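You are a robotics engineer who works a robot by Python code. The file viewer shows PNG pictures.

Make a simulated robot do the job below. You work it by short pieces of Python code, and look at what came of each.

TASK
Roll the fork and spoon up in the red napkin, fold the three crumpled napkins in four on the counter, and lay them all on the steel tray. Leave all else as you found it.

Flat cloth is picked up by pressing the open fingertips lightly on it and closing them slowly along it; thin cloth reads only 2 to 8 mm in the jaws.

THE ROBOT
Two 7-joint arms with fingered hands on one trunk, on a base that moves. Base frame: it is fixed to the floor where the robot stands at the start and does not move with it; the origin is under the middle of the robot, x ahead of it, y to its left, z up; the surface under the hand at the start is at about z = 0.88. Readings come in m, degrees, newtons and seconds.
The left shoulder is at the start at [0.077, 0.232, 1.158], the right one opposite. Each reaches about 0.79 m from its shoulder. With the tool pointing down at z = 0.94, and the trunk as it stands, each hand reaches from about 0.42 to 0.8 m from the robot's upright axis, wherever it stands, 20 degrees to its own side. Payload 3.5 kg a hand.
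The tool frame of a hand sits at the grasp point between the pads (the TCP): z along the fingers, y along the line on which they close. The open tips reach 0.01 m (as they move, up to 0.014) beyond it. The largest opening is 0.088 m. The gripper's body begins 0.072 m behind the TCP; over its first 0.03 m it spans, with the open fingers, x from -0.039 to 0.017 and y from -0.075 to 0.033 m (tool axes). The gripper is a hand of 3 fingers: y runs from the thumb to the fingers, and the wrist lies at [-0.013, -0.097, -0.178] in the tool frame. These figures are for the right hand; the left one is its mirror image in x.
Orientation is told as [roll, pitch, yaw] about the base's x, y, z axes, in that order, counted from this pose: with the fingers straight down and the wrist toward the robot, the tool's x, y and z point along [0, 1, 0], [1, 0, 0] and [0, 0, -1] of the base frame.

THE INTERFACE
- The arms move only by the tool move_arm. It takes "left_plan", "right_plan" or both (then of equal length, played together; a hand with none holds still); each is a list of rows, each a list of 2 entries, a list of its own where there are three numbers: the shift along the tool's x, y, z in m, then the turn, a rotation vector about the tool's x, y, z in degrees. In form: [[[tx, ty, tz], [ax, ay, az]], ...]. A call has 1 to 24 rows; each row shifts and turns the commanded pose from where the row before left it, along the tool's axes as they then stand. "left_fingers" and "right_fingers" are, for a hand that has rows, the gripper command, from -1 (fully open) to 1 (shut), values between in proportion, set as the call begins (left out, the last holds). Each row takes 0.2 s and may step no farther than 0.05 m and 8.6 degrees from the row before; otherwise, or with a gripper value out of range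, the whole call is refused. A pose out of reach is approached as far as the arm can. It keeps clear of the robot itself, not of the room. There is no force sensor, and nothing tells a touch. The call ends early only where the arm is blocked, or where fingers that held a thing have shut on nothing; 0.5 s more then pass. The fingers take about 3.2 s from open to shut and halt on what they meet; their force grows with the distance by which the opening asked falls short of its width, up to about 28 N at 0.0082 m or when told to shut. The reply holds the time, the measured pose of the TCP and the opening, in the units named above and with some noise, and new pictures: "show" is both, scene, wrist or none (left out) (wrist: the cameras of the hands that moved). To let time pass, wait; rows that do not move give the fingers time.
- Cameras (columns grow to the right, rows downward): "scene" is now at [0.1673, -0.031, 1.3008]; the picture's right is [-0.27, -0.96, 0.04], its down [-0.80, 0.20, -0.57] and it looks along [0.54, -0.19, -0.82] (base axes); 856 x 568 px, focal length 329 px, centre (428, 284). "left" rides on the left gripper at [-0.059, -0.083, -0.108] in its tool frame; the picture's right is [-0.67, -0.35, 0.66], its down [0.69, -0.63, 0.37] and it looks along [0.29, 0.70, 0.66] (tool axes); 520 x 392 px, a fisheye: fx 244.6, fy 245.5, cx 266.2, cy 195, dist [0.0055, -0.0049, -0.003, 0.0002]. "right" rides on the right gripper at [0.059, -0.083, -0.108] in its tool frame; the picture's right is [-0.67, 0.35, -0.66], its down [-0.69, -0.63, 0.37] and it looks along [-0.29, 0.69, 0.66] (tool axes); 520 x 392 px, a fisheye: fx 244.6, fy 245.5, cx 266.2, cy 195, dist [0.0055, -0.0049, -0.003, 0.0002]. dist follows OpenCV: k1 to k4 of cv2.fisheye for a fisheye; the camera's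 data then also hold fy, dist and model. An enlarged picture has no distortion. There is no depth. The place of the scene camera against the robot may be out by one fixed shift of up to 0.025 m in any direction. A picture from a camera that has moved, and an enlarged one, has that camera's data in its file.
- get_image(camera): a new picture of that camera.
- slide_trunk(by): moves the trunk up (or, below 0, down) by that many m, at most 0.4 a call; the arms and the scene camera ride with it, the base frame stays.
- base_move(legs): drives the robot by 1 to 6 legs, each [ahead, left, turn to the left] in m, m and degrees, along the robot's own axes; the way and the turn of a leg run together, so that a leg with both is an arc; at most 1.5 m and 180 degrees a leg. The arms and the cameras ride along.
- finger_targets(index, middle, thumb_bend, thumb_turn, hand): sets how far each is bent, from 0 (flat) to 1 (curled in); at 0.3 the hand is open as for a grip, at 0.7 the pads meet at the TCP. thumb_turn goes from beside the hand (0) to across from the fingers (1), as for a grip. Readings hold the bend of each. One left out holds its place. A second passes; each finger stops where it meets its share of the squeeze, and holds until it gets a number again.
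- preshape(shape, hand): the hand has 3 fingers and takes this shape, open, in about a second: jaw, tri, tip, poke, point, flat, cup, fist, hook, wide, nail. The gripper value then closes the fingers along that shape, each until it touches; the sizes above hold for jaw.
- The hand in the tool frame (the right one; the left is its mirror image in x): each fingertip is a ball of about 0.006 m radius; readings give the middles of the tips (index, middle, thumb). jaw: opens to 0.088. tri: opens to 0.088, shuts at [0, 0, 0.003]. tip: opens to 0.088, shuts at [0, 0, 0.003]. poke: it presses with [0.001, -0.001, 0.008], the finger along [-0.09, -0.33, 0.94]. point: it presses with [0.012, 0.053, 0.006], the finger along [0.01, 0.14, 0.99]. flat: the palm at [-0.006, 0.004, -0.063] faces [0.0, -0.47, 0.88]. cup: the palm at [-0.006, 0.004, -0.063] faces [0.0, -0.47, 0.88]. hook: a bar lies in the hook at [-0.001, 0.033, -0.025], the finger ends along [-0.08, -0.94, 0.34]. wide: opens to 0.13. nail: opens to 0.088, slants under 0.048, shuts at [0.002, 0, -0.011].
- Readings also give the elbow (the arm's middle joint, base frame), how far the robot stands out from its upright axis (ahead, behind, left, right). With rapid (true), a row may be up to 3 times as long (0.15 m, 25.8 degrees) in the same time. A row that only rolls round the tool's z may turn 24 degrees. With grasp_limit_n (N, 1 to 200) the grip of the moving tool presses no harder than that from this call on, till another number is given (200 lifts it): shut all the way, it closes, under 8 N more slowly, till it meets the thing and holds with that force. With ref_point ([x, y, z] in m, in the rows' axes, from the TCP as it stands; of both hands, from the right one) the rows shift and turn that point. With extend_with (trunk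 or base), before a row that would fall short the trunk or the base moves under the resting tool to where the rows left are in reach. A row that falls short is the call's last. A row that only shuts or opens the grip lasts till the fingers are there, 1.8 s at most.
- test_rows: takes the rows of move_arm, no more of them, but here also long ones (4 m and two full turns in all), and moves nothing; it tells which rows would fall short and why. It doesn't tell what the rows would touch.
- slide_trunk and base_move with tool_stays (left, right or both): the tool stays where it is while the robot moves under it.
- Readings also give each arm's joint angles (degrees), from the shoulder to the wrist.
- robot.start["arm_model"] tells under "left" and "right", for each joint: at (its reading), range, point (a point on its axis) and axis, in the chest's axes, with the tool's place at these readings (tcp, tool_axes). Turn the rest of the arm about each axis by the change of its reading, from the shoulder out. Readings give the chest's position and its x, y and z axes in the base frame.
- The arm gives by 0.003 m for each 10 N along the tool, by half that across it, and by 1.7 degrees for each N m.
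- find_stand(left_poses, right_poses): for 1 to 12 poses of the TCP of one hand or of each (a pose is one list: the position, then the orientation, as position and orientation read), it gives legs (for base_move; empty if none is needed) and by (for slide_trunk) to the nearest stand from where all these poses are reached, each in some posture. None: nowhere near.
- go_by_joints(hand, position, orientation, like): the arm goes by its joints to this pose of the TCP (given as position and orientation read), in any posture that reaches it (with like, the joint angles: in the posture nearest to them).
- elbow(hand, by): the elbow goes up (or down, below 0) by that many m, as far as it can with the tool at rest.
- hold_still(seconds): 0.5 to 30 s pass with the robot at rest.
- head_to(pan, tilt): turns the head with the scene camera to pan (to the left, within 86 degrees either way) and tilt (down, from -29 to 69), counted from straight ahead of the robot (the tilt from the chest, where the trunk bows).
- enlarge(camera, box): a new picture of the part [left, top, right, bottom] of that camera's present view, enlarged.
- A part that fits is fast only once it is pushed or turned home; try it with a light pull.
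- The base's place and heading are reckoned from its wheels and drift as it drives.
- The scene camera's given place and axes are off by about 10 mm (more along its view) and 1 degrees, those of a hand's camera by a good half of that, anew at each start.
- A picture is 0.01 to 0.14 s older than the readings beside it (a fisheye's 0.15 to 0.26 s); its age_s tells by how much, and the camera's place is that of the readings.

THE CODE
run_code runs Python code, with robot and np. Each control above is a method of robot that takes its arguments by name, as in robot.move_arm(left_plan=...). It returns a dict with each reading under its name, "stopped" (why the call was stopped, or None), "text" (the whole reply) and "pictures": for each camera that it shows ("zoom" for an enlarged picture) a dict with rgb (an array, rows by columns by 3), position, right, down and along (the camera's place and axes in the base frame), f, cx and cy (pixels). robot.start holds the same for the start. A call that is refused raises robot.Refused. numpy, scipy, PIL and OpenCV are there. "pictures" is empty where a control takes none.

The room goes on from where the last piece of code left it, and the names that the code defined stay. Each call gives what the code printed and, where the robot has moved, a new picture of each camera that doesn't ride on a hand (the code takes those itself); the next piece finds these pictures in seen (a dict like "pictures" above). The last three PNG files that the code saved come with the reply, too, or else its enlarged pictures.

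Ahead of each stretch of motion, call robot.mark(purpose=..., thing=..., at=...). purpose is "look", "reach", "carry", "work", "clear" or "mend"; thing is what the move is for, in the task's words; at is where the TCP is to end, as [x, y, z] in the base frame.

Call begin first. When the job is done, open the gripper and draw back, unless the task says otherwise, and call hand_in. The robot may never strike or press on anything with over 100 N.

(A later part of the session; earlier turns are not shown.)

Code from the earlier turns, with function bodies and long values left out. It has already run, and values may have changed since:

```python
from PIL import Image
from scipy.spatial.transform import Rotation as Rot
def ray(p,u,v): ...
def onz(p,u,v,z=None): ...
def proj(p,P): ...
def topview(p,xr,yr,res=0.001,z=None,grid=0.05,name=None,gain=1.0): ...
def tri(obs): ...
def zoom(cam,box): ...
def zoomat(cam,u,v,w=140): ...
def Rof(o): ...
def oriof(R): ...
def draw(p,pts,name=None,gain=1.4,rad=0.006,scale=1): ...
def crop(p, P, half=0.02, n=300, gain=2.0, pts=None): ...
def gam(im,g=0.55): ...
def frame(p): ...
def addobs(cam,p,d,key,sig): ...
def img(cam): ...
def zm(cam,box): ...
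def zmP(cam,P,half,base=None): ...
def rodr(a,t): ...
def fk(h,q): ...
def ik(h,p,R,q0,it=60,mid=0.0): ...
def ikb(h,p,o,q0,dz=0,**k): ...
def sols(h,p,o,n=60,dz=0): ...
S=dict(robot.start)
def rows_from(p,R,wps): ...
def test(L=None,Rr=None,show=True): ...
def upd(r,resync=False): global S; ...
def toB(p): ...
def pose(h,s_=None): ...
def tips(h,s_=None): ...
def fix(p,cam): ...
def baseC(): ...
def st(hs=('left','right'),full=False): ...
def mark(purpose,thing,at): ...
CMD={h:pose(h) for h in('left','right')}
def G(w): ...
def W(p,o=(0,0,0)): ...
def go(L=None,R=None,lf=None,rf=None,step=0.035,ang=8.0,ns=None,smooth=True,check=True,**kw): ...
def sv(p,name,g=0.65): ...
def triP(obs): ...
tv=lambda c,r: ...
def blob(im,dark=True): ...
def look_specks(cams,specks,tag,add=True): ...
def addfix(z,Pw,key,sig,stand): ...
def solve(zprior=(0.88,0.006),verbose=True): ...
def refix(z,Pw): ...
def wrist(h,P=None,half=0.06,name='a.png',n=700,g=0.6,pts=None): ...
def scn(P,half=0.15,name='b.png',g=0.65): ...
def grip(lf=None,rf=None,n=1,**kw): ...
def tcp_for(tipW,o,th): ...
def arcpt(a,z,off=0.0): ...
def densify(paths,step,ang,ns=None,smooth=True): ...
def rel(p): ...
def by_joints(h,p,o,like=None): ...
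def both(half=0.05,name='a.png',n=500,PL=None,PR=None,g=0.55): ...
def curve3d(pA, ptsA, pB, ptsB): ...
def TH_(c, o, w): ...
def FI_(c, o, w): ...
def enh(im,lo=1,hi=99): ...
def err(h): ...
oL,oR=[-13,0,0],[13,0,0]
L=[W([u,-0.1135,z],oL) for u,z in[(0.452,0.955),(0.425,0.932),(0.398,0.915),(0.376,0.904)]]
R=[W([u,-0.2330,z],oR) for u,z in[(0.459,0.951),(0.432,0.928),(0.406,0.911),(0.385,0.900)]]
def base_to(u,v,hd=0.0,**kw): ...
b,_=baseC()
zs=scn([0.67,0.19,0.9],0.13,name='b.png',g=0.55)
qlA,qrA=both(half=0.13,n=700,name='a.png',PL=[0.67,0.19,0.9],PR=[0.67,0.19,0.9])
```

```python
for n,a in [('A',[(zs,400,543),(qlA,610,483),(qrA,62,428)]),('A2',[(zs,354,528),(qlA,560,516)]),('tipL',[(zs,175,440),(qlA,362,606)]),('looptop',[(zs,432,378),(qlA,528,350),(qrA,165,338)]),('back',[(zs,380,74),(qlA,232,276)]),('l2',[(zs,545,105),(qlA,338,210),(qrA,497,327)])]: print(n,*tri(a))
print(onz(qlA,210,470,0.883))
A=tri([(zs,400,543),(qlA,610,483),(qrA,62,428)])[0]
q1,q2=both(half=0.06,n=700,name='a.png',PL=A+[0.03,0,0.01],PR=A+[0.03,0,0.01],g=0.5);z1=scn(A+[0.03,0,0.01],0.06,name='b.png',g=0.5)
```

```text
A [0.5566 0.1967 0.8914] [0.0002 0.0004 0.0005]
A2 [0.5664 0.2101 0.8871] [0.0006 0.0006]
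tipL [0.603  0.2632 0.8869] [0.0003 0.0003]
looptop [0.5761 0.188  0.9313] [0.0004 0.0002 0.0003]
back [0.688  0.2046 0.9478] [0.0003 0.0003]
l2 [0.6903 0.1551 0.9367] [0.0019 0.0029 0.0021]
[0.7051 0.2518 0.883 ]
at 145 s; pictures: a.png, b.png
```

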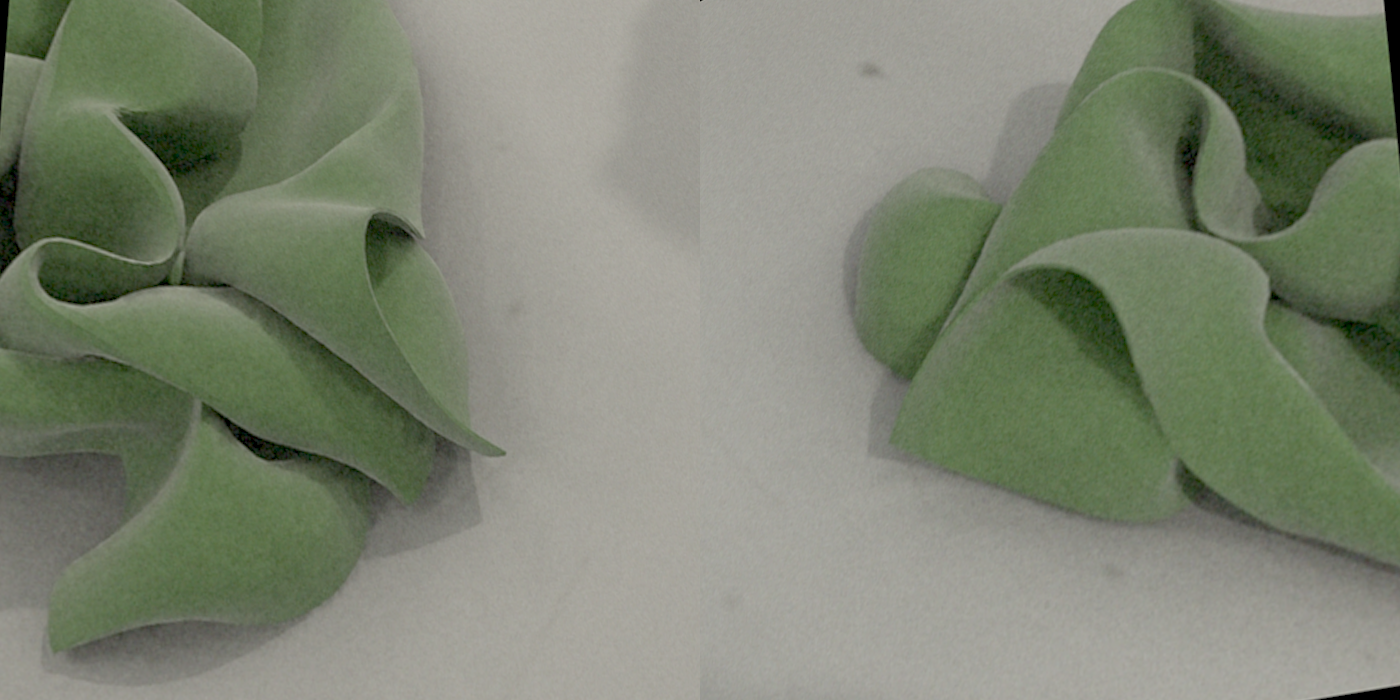

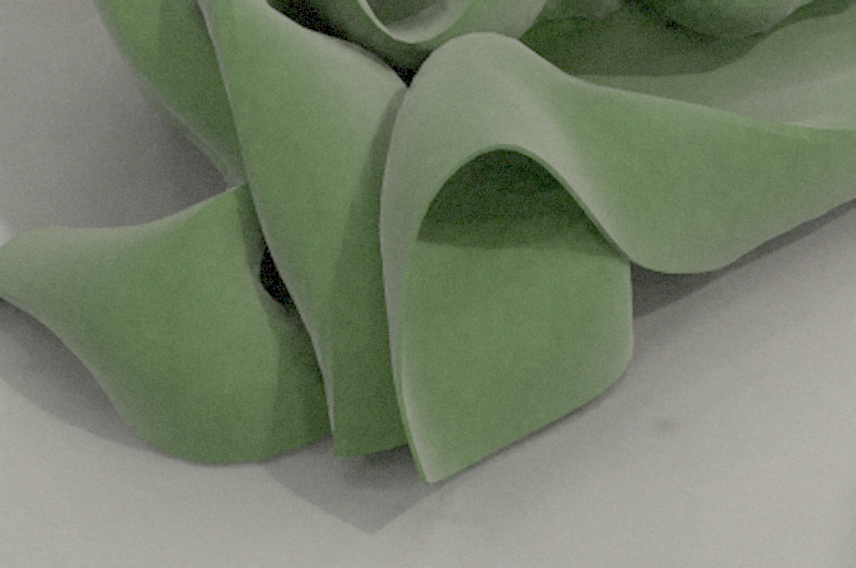

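```python
print('front');print(curve3d(q1,[(56,650),(110,632),(170,620),(230,622),(290,615),(350,560)],zs,[(175,441),(215,473),(235,503),(260,526),(300,532),(345,520)]))
print('back');print(curve3d(q1,[(50,595),(90,548),(130,520),(175,468),(198,405)],zs,[(175,438),(195,419),(230,415),(262,412),(308,396)]))
a=topview(q1,(0.54,0.65),(0.17,0.30),0.0002,gain=1.5,z=0.893,grid=0.02);b=topview(zs,(0.54,0.65),(0.17,0.30),0.0002,gain=1.5,z=0.893,grid=0.02)
Image.fromarray(np.hstack([a,b])).save('a.png')
```

```text
front
[[0.6347 0.2571 0.8471 0.    ]
 [0.6663 0.2377 0.7965 0.    ]
 [0.6335 0.2346 0.8262 0.    ]
 [0.5757 0.2456 0.8924 0.    ]
 [0.5618 0.2422 0.9015 0.    ]
 [0.5723 0.2228 0.8818 0.    ]]
back
[[0.6102 0.2574 0.889  0.    ]
 [0.6076 0.2477 0.8925 0.    ]
 [0.5987 0.2421 0.9003 0.    ]
 [0.594  0.2324 0.9063 0.    ]
 [0.5959 0.2226 0.9096 0.0012]]
at 145 s; pictures: a.png
```

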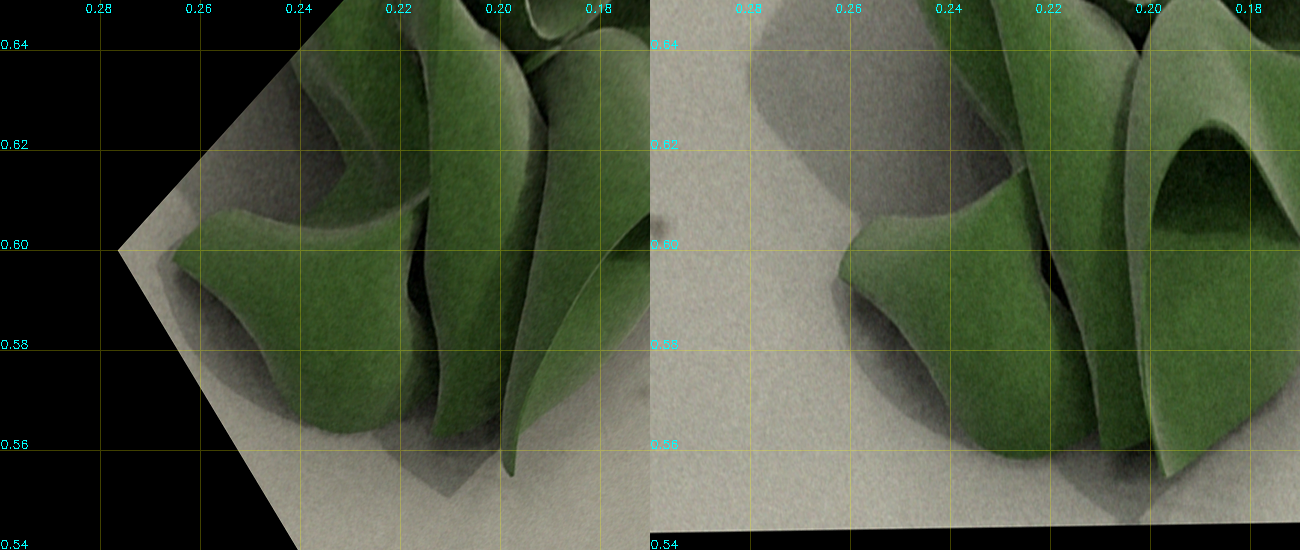

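```python
e1z=[(428,482),(408,430),(400,370),(404,300),(418,235),(450,175),(500,150)]
E1=curve3d(q2,[(192,440),(215,385),(245,330),(290,278),(345,265)],z1,e1z);print('A up edge');print(E1)
E1b=curve3d(q1,[(503,453),(460,425),(420,380),(385,320),(367,250)],z1,e1z);print(E1b)
e2z=[(430,482),(500,452),(570,415),(625,375),(634,345)]
E2=curve3d(q2,[(192,441),(270,468),(350,497),(430,520)],z1,e2z);print('A low edge');print(E2)
E3=curve3d(q1,[(410,503),(370,470),(300,445),(250,420),(200,398)],z1,[(335,455),(330,390),(305,310),(265,235),(240,160),(220,60),(200,0)]);print('A2 edge');print(E3)
```

```text
A up edge
[[0.5558 0.1971 0.8931 0.    ]
 [0.561  0.1999 0.9012 0.    ]
 [0.5652 0.1999 0.9119 0.    ]
 [0.57   0.197  0.9238 0.    ]
 [0.5745 0.1901 0.9302 0.    ]]
[[0.5563 0.1968 0.8913 0.0002]
 [0.561  0.1997 0.8994 0.    ]
 [0.5663 0.2001 0.9087 0.    ]
 [0.5719 0.1982 0.9186 0.    ]
 [0.5779 0.1922 0.9264 0.    ]]
A low edge
[[0.5377 0.175  0.9221 0.    ]
 [0.5523 0.1734 0.9108 0.    ]
 [0.5698 0.1722 0.8965 0.    ]
 [0.5875 0.1694 0.8846 0.    ]]
A2 edge
[[0.5676 0.2102 0.8859 0.    ]
 [0.5738 0.2109 0.8922 0.    ]
 [0.5849 0.2146 0.8967 0.    ]
 [0.5868 0.2199 0.9088 0.    ]
 [0.5932 0.2228 0.9143 0.    ]]
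at 145 s; pictures: none, as the robot has not moved
```

```python
mark('reach','green napkin, front corner',[0.565,0.188,0.903])
o=[-12,0,45];Rm=Rof(o);P=np.array([0.568,0.191,0.900]);w=0.02
T=P-Rm@np.array([0,0.004,0.003])
print(Rm[:,2],T)
go(R=[W(T+Rm[:,0]*0.03+[-0.015,-0.02,0.06],[-8,0,36]),W(T+Rm[:,0]*0.024+[0,0,0.006],o),W(T,o)],rf=G(w),ns=[6,3,3]);st(full=True);print(tips('right'))
q1,q2=both(half=0.05,n=600,name='a.png',PL=P,PR=P,g=0.5);z1=scn(P,0.07,name='b.png',g=0.5)
```

```text
[ 0.147  -0.147  -0.9781] [0.5647 0.1886 0.9029]
left [0.5203 0.3451 0.9992] [-0.4 -0.2 -9.8] w 0.0404 err [ 0.3  2.9 -0.8] bend [0.52, 0.52, 0.5, 1.0] q [81.9, 64.2, -61.3, 105.9, 87.3, -83.5, 77.9] el [0.25 0.61 1.16]
right [0.5658 0.1907 0.9026] [-12.   -0.1  45. ] w 0.0208 err [ 1.1  2.1 -0.3] bend [0.61, 0.61, 0.61, 1.0] q [88.3, 29.9, -75.6, 75.6, 75.9, -62.0, 41.0] el [ 0.32 -0.1   1.12]
t 148.5 base (array([-0.0513,  0.1722]), -0.29999999999999893) chestz 1.1396
[[0.5736 0.2052 0.8985]
 [0.5834 0.1955 0.902 ]
 [0.5546 0.1777 0.8994]]
at 148 s; pictures: scene, a.png, b.png
```

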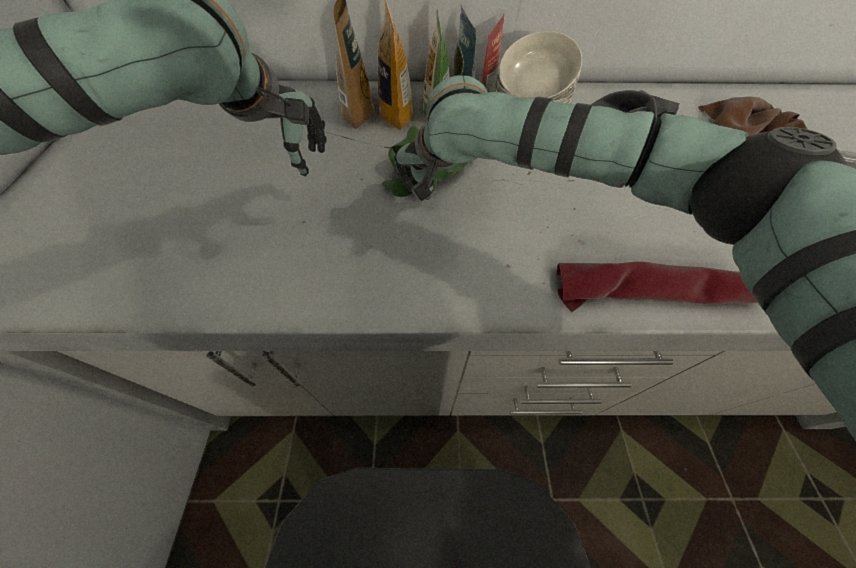

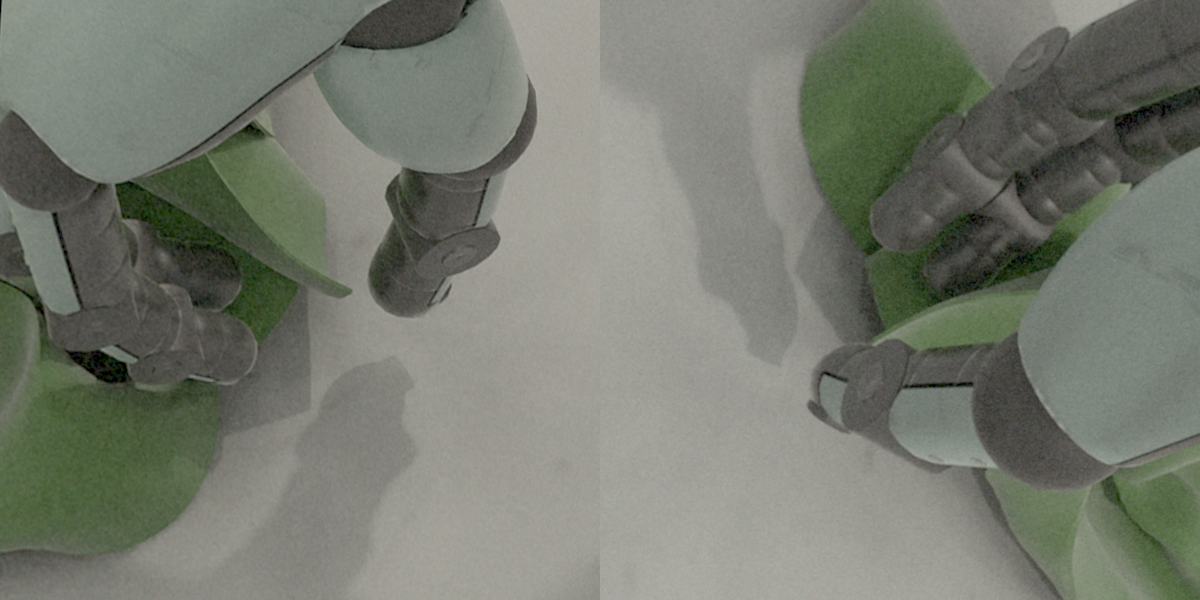

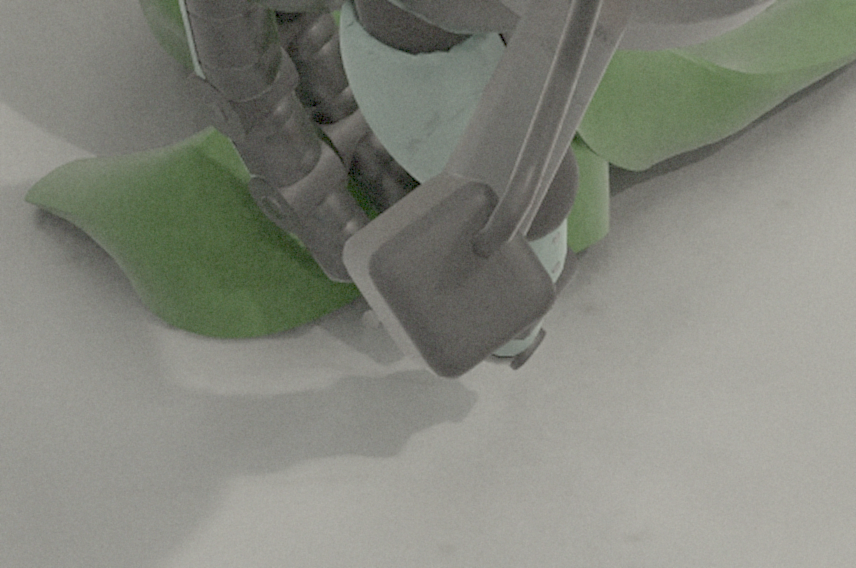

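```python
print(tri([(q1,350,292),(q2,278,345)]))
T2=T-Rm[:,0]*0.007-Rm[:,1]*0.005
go(R=[W(T2,o),W(T2,o)],rf=1,ns=[1,6],grasp_limit_n=15);st(['right']);print(tips('right'))
mark('work','green napkin',[0.52,0.12,1.27])
go(R=[W([0.53,0.17,0.96],[-8,-5,38])],ns=[4]);st(['right'])
P=pose('right')[0];q1,q2=both(half=0.08,n=600,name='a.png',PL=P,PR=P,g=0.5);z1=scn(P+[0.05,0,-0.03],0.16,name='b.png',g=0.5)
```

```text
(array([0.563 , 0.1842, 0.898 ]), array([0.0003, 0.0003]))
right [0.5673 0.1822 0.9042] [-12.   -0.1  45. ] w 0.0 err [ 1.3  1.9 -0.2] bend [0.69, 0.72, 0.32, 1.0]
t 150.3 base (array([-0.0513,  0.1722]), -0.29999999999999893) chestz 1.1396
[[0.5683 0.1872 0.8998]
 [0.5739 0.1766 0.904 ]
 [0.5674 0.1796 0.9012]]
right [0.531  0.1721 0.9604] [-8.1 -5.2 38.2] w 0.0 err [1.  2.1 0.4] bend [0.68, 0.71, 0.7, 1.0]
t 151.7 base (array([-0.0513,  0.1722]), -0.29999999999999893) chestz 1.1396
at 153 s; pictures: scene, a.png, b.png
```

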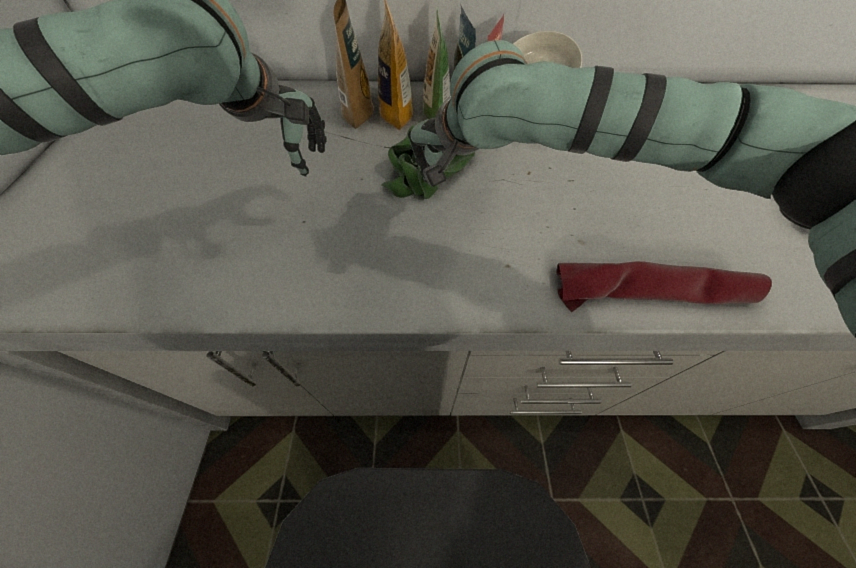

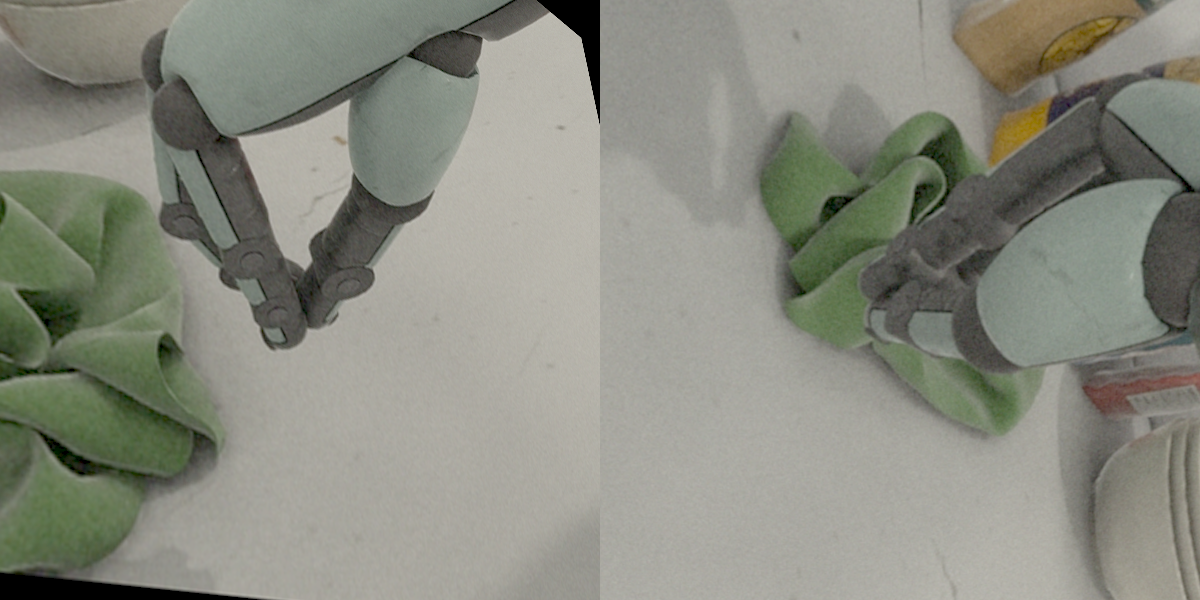

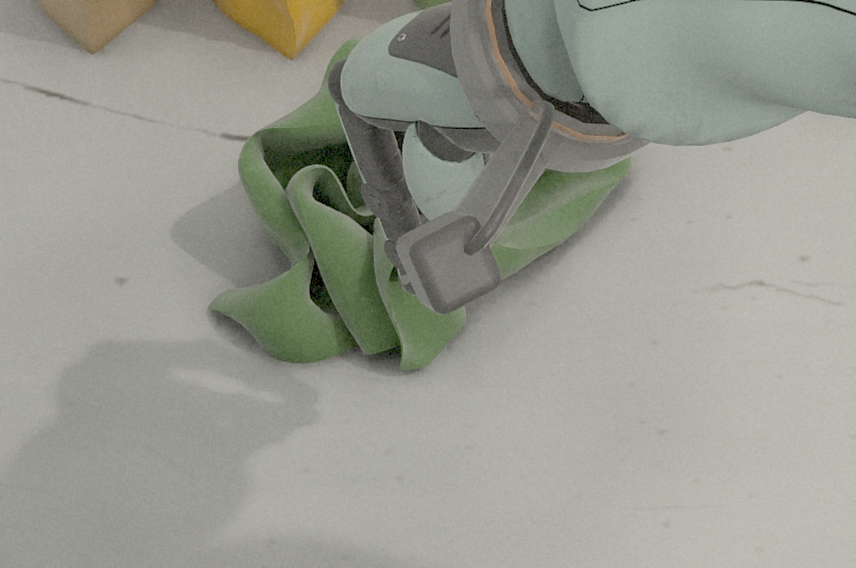

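```python
P=np.array([0.575,0.19,0.9]);q1,q2=both(half=0.05,n=700,name='a.png',PL=P,PR=P,g=0.5);z1=scn(P,0.06,name='b.png',g=0.5)
```

```text
at 155 s; pictures: a.png, b.png
```

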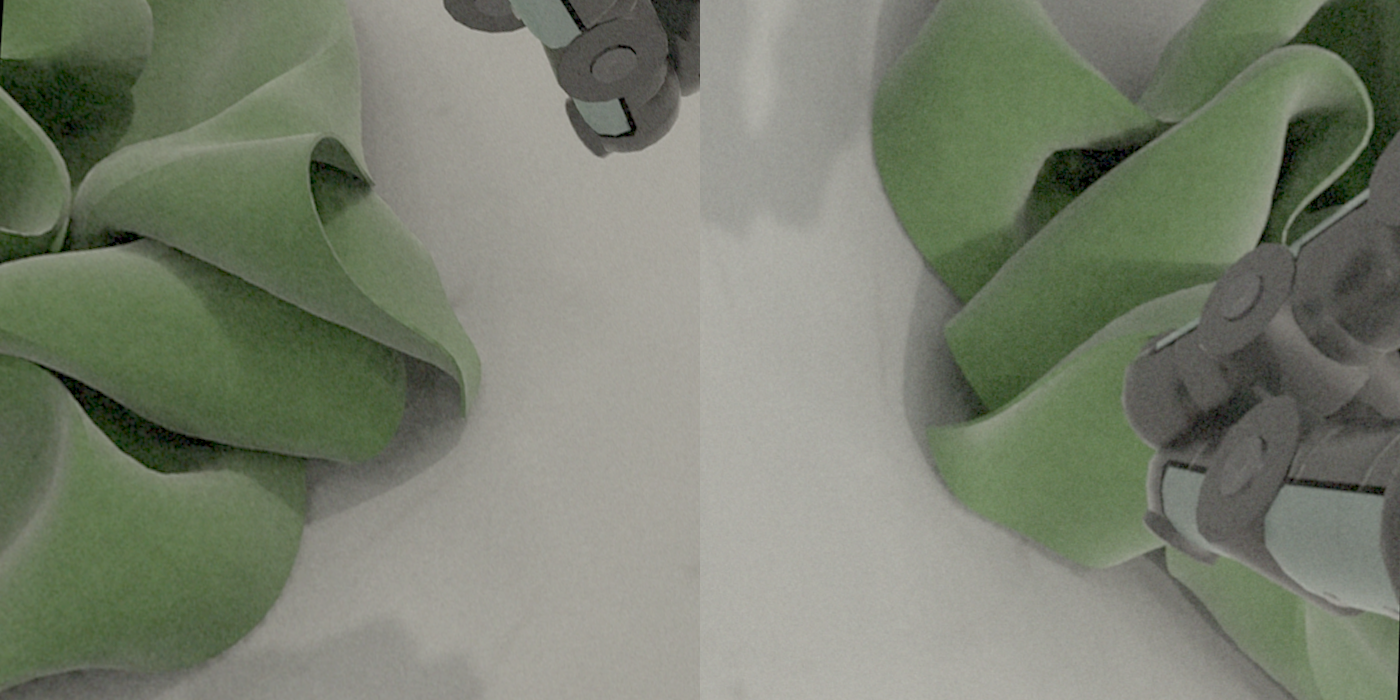

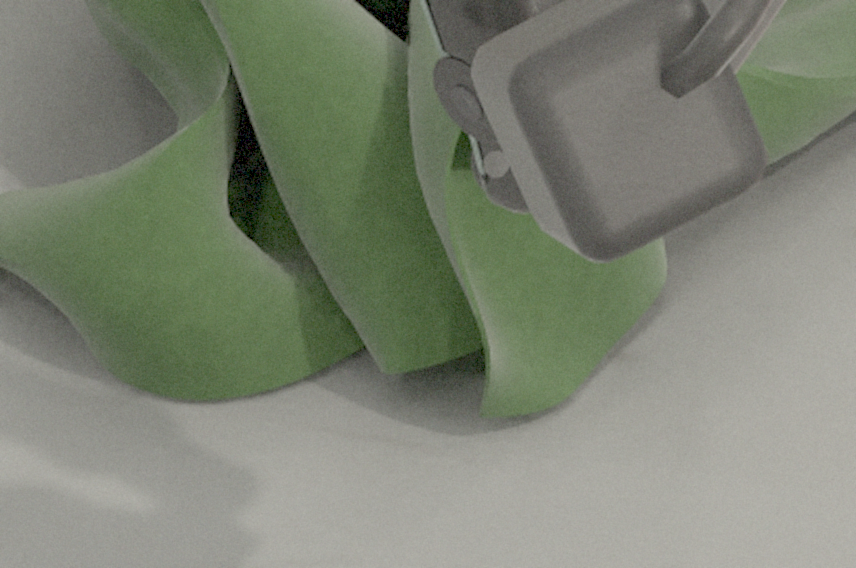

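```python
A,e=tri([(q1,467,417),(q2,228,428),(z1,483,415)]);print(A,e)
print('up');print(curve3d(q1,[(463,380),(440,350),(400,322),(355,285),(322,225),(312,165)],q2,[(228,428),(285,415),(320,390),(380,340),(440,303),(510,286)]))
print('low');print(curve3d(q2,[(240,475),(270,510),(330,540),(400,568)],z1,[(483,415),(530,413),(570,398),(620,345),(665,285),(666,250)]))
print('A2');print(curve3d(q2,[(246,330),(290,405),(320,255),(400,180),(470,125)],z1,[(480,350),(388,373),(340,305),(290,215),(240,90),(205,0)]))
```

```text
[0.562  0.1836 0.8854] [0.0003 0.0001 0.0003]
up
[[0.5613 0.183  0.8934 0.    ]
 [0.5631 0.184  0.9002 0.    ]
 [0.5657 0.1874 0.9085 0.    ]
 [0.5685 0.1907 0.918  0.    ]
 [0.5703 0.1913 0.9296 0.    ]
 [0.5699 0.19   0.9363 0.005 ]]
low
[[0.5546 0.1764 0.8933 0.    ]
 [0.5614 0.1708 0.8903 0.    ]
 [0.5744 0.1642 0.8876 0.    ]
 [0.5833 0.1575 0.8917 0.    ]]
A2
[[0.5583 0.1953 0.8973 0.    ]
 [0.5703 0.1846 0.8903 0.    ]
 [0.5865 0.2065 0.8885 0.    ]
 [0.5918 0.2138 0.9032 0.    ]
 [0.5958 0.2184 0.9153 0.    ]]
at 155 s; pictures: none, as the robot has not moved
```

```python
print(tri([(q2,246,330),(z1,388,373)]),tri([(q2,246,330),(q1,368,460)]))
print('A2 edge');print(curve3d(q1,[(340,460),(280,452),(200,440),(130,412),(60,372),(5,355)],z1,[(388,373),(340,305),(290,215),(240,90),(205,0)]))
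print('A2 bottom');print(curve3d(q1,[(385,445),(402,415),(405,370)],z1,[(388,373),(430,365),(480,350)]))
print('A back silhouette');print(curve3d(q1,[(400,352),(320,318),(230,278),(150,240)],z1,[(470,295),(440,235),(418,170),(410,100),(410,10)]))
```

```text
(array([0.5692, 0.197 , 0.8867]), array([0.0003, 0.0003])) (array([0.5703, 0.1971, 0.8852]), array([0.0001, 0.0001]))
A2 edge
[[0.5753 0.1982 0.883  0.    ]
 [0.5809 0.2038 0.888  0.    ]
 [0.5909 0.2094 0.8911 0.    ]
 [0.597  0.2145 0.9    0.    ]
 [0.6015 0.2191 0.9117 0.    ]
 [0.6084 0.222  0.9146 0.    ]]
A2 bottom
[[0.5668 0.1959 0.8895 0.    ]
 [0.5672 0.1909 0.8905 0.    ]
 [0.572  0.1839 0.8896 0.001 ]]
A back silhouette
[[0.5694 0.1859 0.8999 0.0022]
 [0.579  0.1901 0.905  0.    ]
 [0.5913 0.1936 0.9109 0.    ]
 [0.6057 0.1945 0.9128 0.    ]]
at 155 s; pictures: none, as the robot has not moved
```

```python
mark('mend','green napkin, front corner',[0.568,0.172,0.907])
o=[-12,0,40];Rm=Rof(o);P=np.array([0.5725,0.176,0.904]);w=0.028
T=P-Rm@np.array([0,0.006,0.003])-err('right')
go(R=[W(T+Rm[:,0]*0.045+[0,0,0.035],o),W(T+Rm[:,0]*0.036+[0,0,0.008],o),W(T,o)],rf=G(w),ns=[6,2,4]);st(['right']);print(tips('right'))
q1,q2=both(half=0.05,n=600,name='a.png',PL=P,PR=P,g=0.5)
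```

```text
right [0.5674 0.1722 0.9064] [-12.1   0.1  39.8] w 0.0306 err [ 0.9  1.6 -0.1] bend [0.58, 0.57, 0.55, 1.0]
t 158.1 base (array([-0.0513,  0.1722]), -0.29999999999999893) chestz 1.1397
[[0.5796 0.1882 0.9029]
 [0.5891 0.1775 0.9056]
 [0.5515 0.158  0.9048]]
at 158 s; pictures: scene, a.png
```

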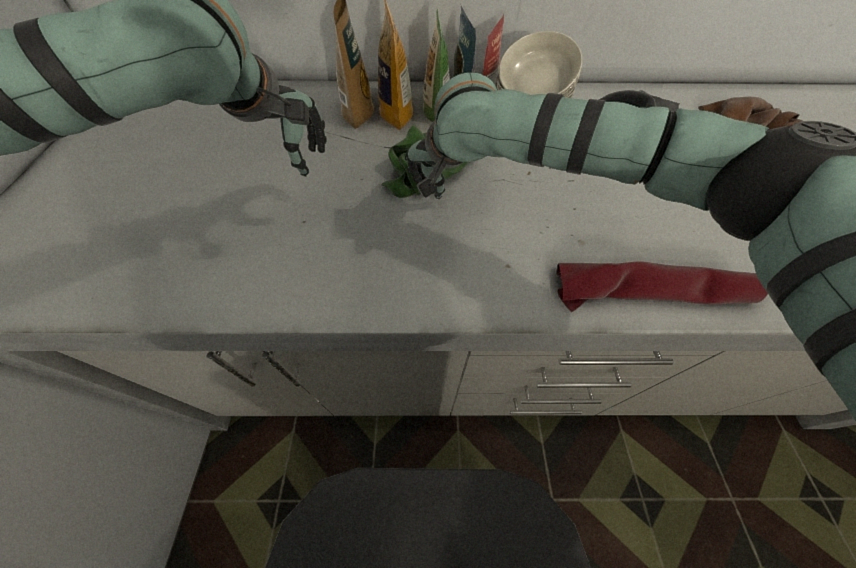

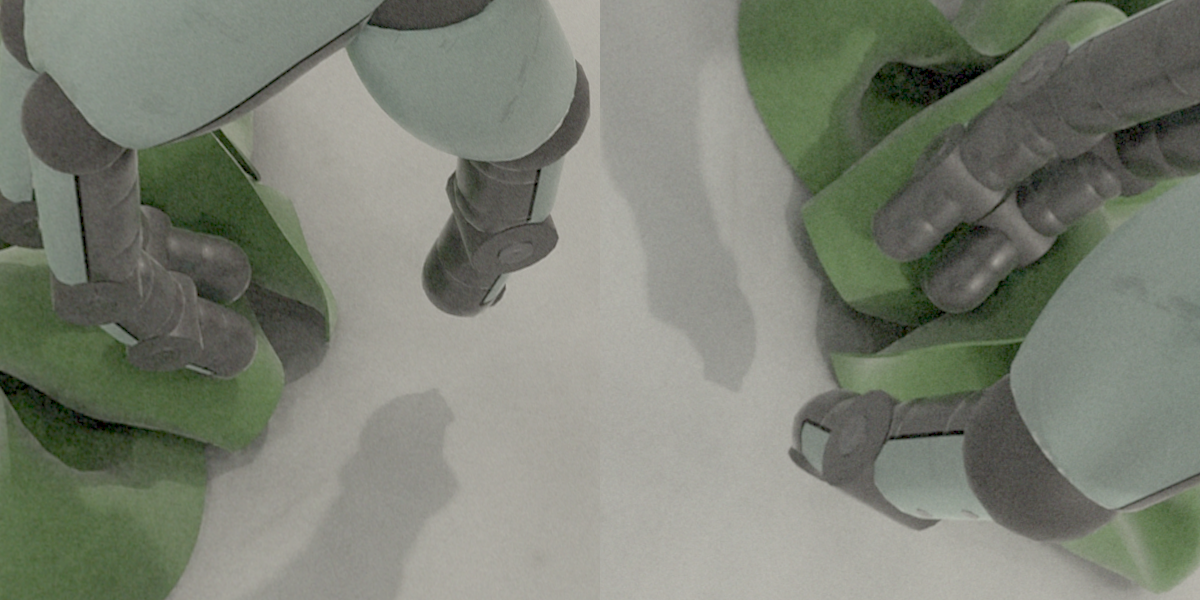

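```python
print(tri([(q1,327,340),(q2,232,353)]))
E=curve3d(q1,[(326,315),(315,280),(290,238),(265,205),(243,175),(215,133)],q2,[(232,353),(270,357),(310,349),(370,345),(425,342),(520,335)]);print(E)
p,R=pose('right');print((E[:,:3]-p)@R)
```

```text
(array([0.5773, 0.168 , 0.883 ]), array([0.0001, 0.0001]))
[[0.5769 0.1671 0.8889 0.    ]
 [0.5776 0.1669 0.8975 0.    ]
 [0.5814 0.1665 0.9059 0.    ]
 [0.5863 0.1657 0.911  0.    ]
 [0.5905 0.165  0.9156 0.    ]
 [0.5953 0.1642 0.9228 0.    ]]
[[-0.0061  0.0041  0.0192]
 [-0.0084  0.0044  0.0109]
 [-0.0129  0.0071  0.0032]
 [-0.0176  0.0104 -0.0009]
 [-0.0218  0.0131 -0.0048]
 [-0.0269  0.0163 -0.0111]]
at 158 s; pictures: none, as the robot has not moved
```

```python
print(curve3d(q1,[(322,318),(300,303),(275,291),(250,280)],q2,[(232,353),(270,357),(310,335),(345,313),(400,290),(430,270)]))
q1,q2=both(half=0.035,n=700,name='a.png',PL=[0.59,0.17,0.9],PR=[0.59,0.17,0.9],g=0.45)
```

```text
[[0.5782 0.1671 0.8874 0.    ]
 [0.5838 0.1661 0.8875 0.    ]
 [0.5879 0.1676 0.8901 0.    ]
 [0.5919 0.1691 0.8925 0.    ]]
at 158 s; pictures: a.png
```

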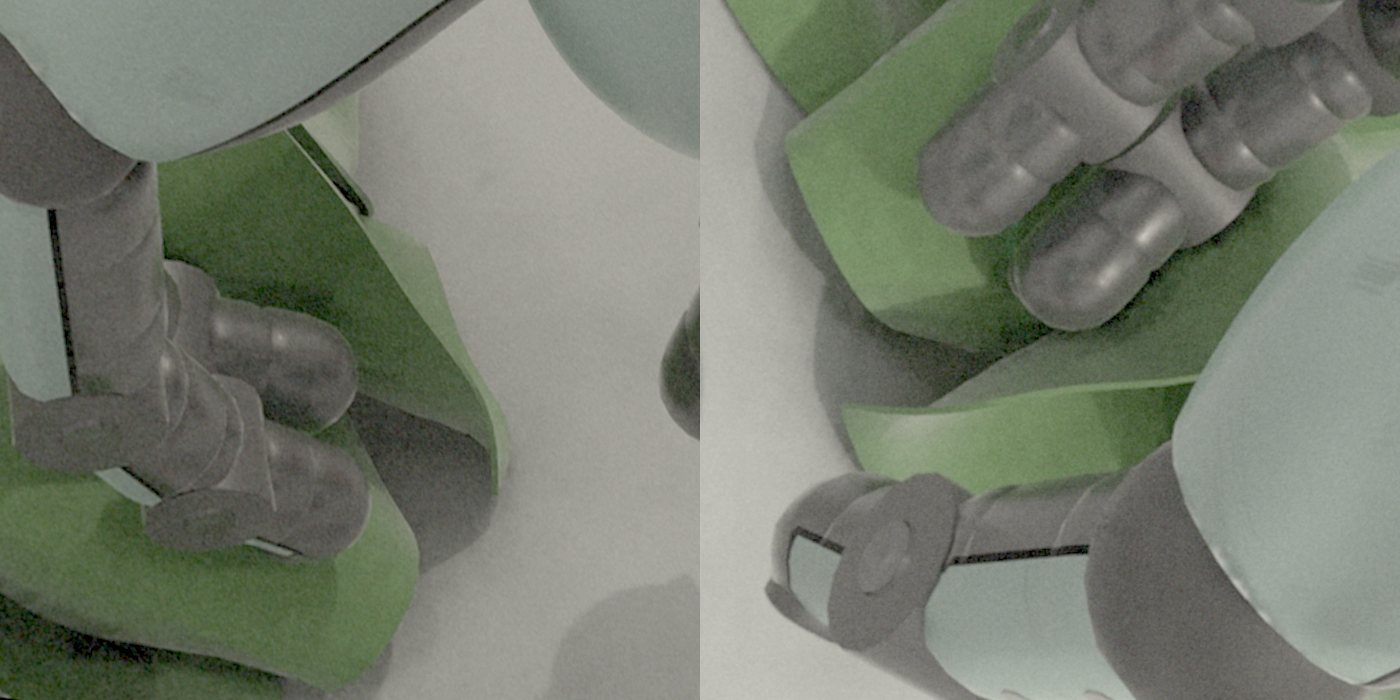

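```python
def gap(h):
    T=np.array(S[h+'_fingertips']);return (np.linalg.norm(T[:2]-T[2],axis=1)*1000).round(1)
o=[-12,0,68];Rm=Rof(o);P=np.array([0.5915,0.1665,0.903])
T=P-Rm@np.array([0,0.0,0.003])-err('right')
go(R=[W(T-Rm[:,1]*0.002,o)],rf=G(0.018),ns=[5]);print(tips('right'))
q1,q2=both(half=0.04,n=600,name='a.png',PL=P,PR=P,g=0.45)
grip(rf=1,n=5);st(['right']);print(tips('right'),gap('right'))
q1,q2=both(half=0.04,n=600,name='b.png',PL=P,PR=P,g=0.45)
```

```text
[[0.5922 0.1799 0.9008]
 [0.605  0.176  0.9046]
 [0.585  0.1511 0.9021]]
right [0.5907 0.1652 0.9063] [-12.    0.1  67.9] w 0.0 err [1.4 2.  0.2] bend [0.71, 0.7, 0.32, 1.0]
t 162.0 base (array([-0.0513,  0.1722]), -0.29999999999999893) chestz 1.1397
[[0.5864 0.1666 0.9024]
 [0.5992 0.165  0.9035]
 [0.5914 0.1632 0.9038]] [6.2 8. ]
at 162 s; pictures: scene, a.png, b.png
```

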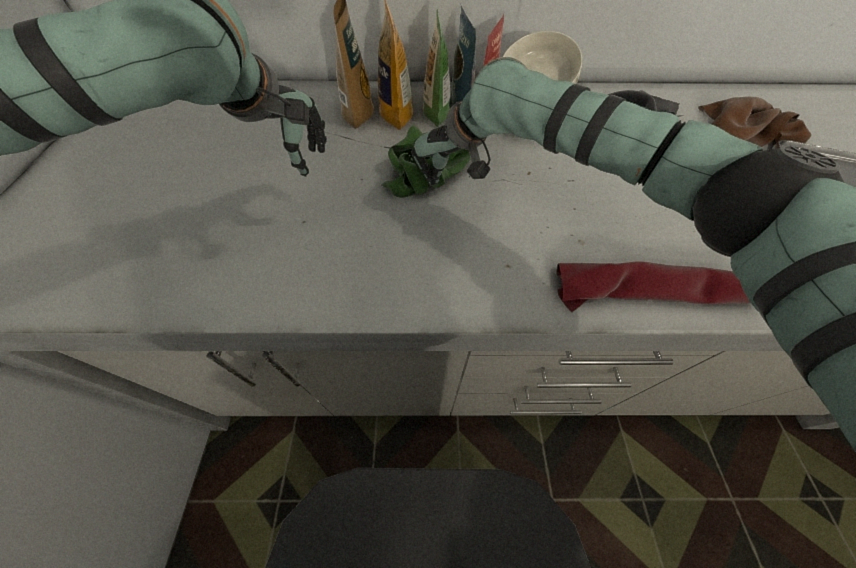

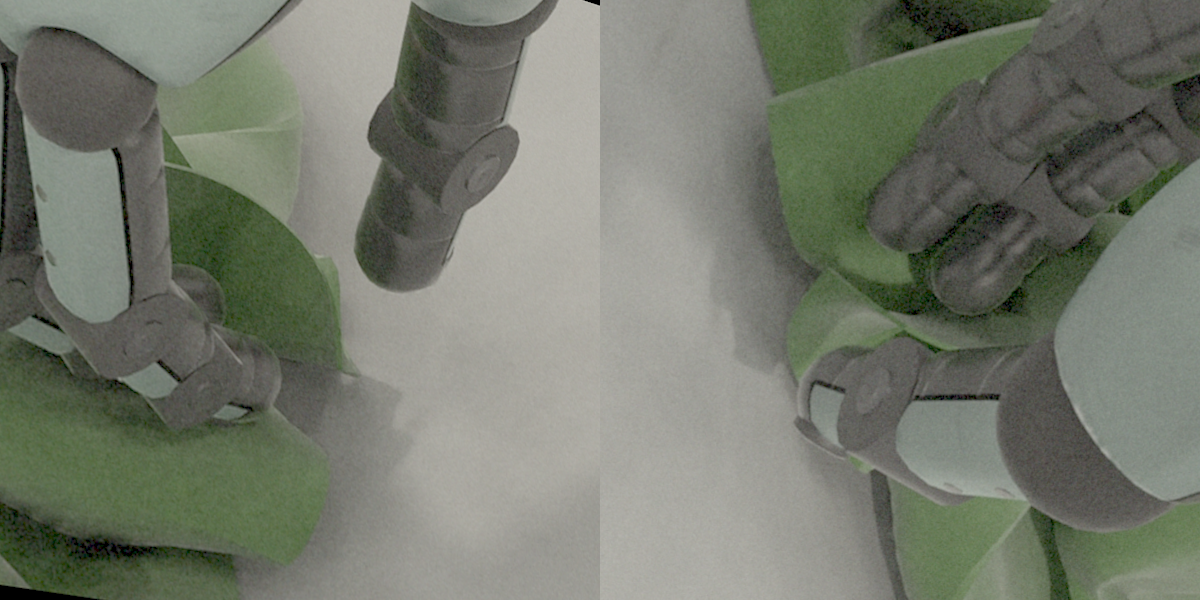

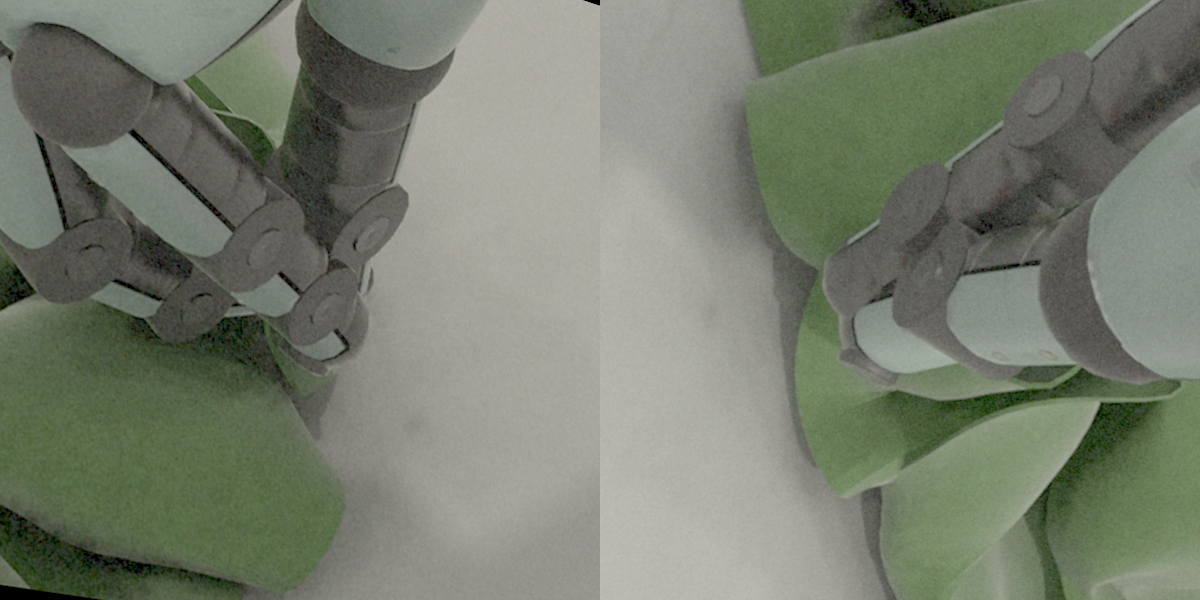

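```python
mark('mend','green napkin, front corner',[0.585,0.15,0.891])
go(R=[W([0.575,0.15,0.955],[0,0,55])],rf=G(0.035),ns=[6]);st(['right'])
P=np.array([0.60,0.165,0.89]);q1,q2=both(half=0.06,n=700,name='a.png',PL=P,PR=P,g=0.5);z1=scn(P,0.08,name='b.png',g=0.5)
```

```text
right [0.576  0.1514 0.9554] [-0.1  0.3 55. ] w 0.0352 err [1.  1.4 0.4] bend [0.54, 0.55, 0.54, 1.0]
t 163.7 base (array([-0.0513,  0.1722]), -0.29999999999999893) chestz 1.1397
at 164 s; pictures: scene, a.png, b.png
```

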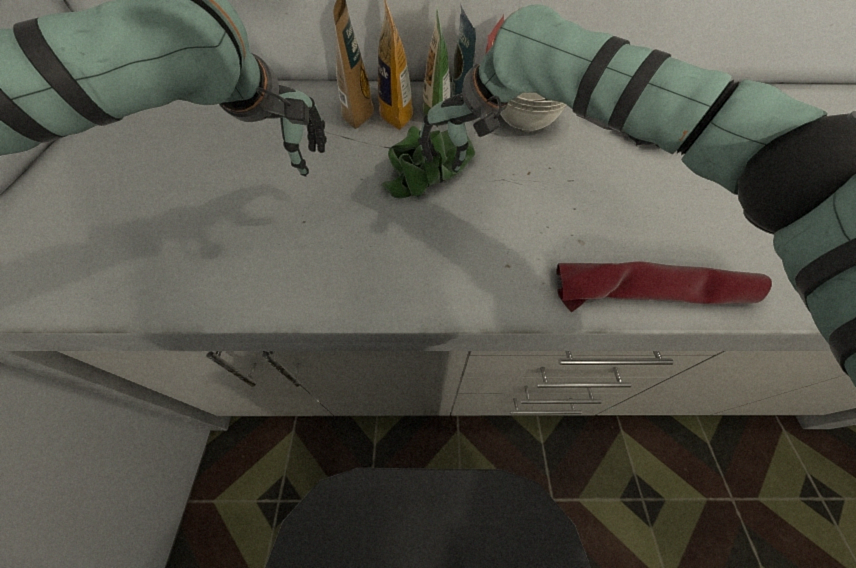

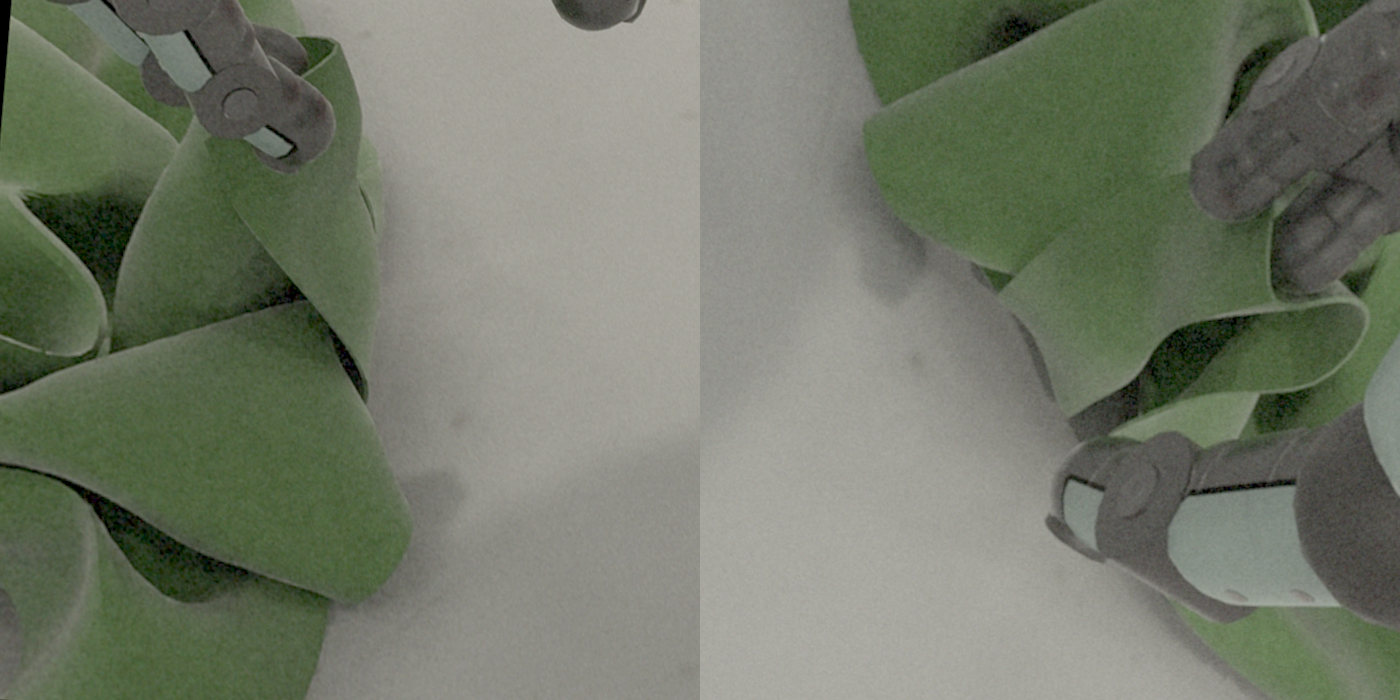

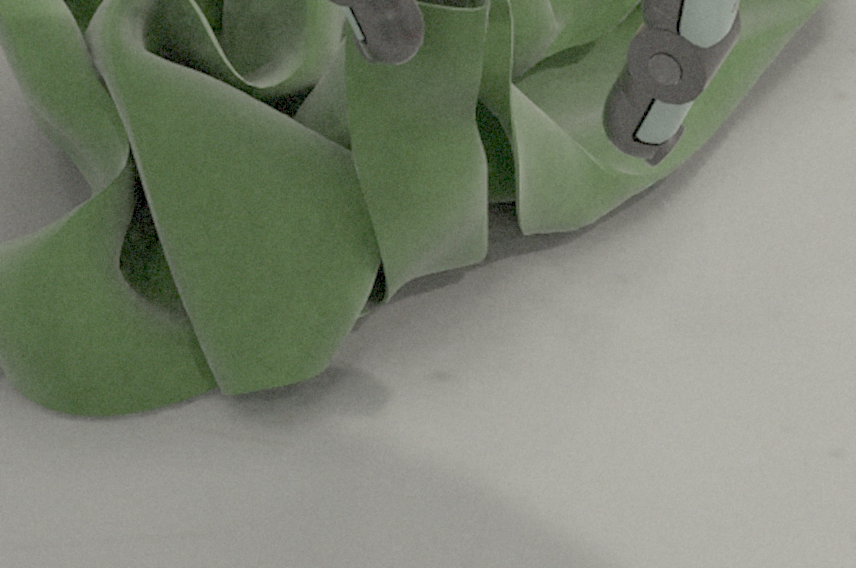

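```python
for n,a,b in[('A',(372,420),(485,260)),('foot',(300,292),(386,300)),('mid',(440,372),(487,165)),('mid2',(478,328),(476,115)),('wall',(410,435),(520,232)),('A2',(165,128),(223,393))]: print(n,*tri([(q2,*a),(z1,*b)]))
print(curve3d(q2,[(330,258),(370,220),(420,185)],z1,[(386,300),(378,250),(362,200),(350,150),(345,80)]))
```

```text
A [0.6094 0.1548 0.8833] [0.0003 0.0003]
foot [0.59  0.174 0.89 ] [0. 0.]
mid [0.5992 0.1561 0.9139] [0.0004 0.0004]
mid2 [0.5932 0.1588 0.9296] [0.0006 0.0006]
wall [0.6102 0.1496 0.891 ] [0.0015 0.0015]
A2 [0.5695 0.2029 0.8836] [0.0018 0.0018]
[[0.5864 0.1756 0.9041 0.    ]
 [0.586  0.1785 0.9155 0.    ]
 [0.5872 0.1809 0.9263 0.    ]]
at 164 s; pictures: none, as the robot has not moved
```

```python
mark('reach','green napkin',[0.597,0.166,0.918])
o=[0,0,28];P=np.array([0.597,0.166,0.916])-err('right')
go(R=[W(P+[0,0,0.035],o),W(P,o)],rf=G(0.04),ns=[4,3])
grip(rf=1,n=8);st(['right']);print(gap('right'))
if gap('right').max()>9.5:
    mark('work','green napkin',[0.52,0.12,1.25])
    go(R=[W([0.57,0.155,0.99],[0,-5,25])],ns=[4]);st(['right']);print(gap('right'))
P=pose('right')[0];q1,q2=both(half=0.08,n=600,name='a.png',PL=P,PR=P,g=0.5);z1=scn(P+[0.03,0,-0.03],0.16,name='b.png',g=0.5)
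```

```text
right [0.5972 0.1667 0.9158] [-0.2  0.1 28. ] w 0.0 err [1.2 2.1 0.2] bend [0.7, 0.71, 0.7, 1.0]
t 172.2 base (array([-0.0513,  0.1722]), -0.29999999999999893) chestz 1.1402
[5.  8.6]
at 173 s; pictures: scene, a.png, b.png
```

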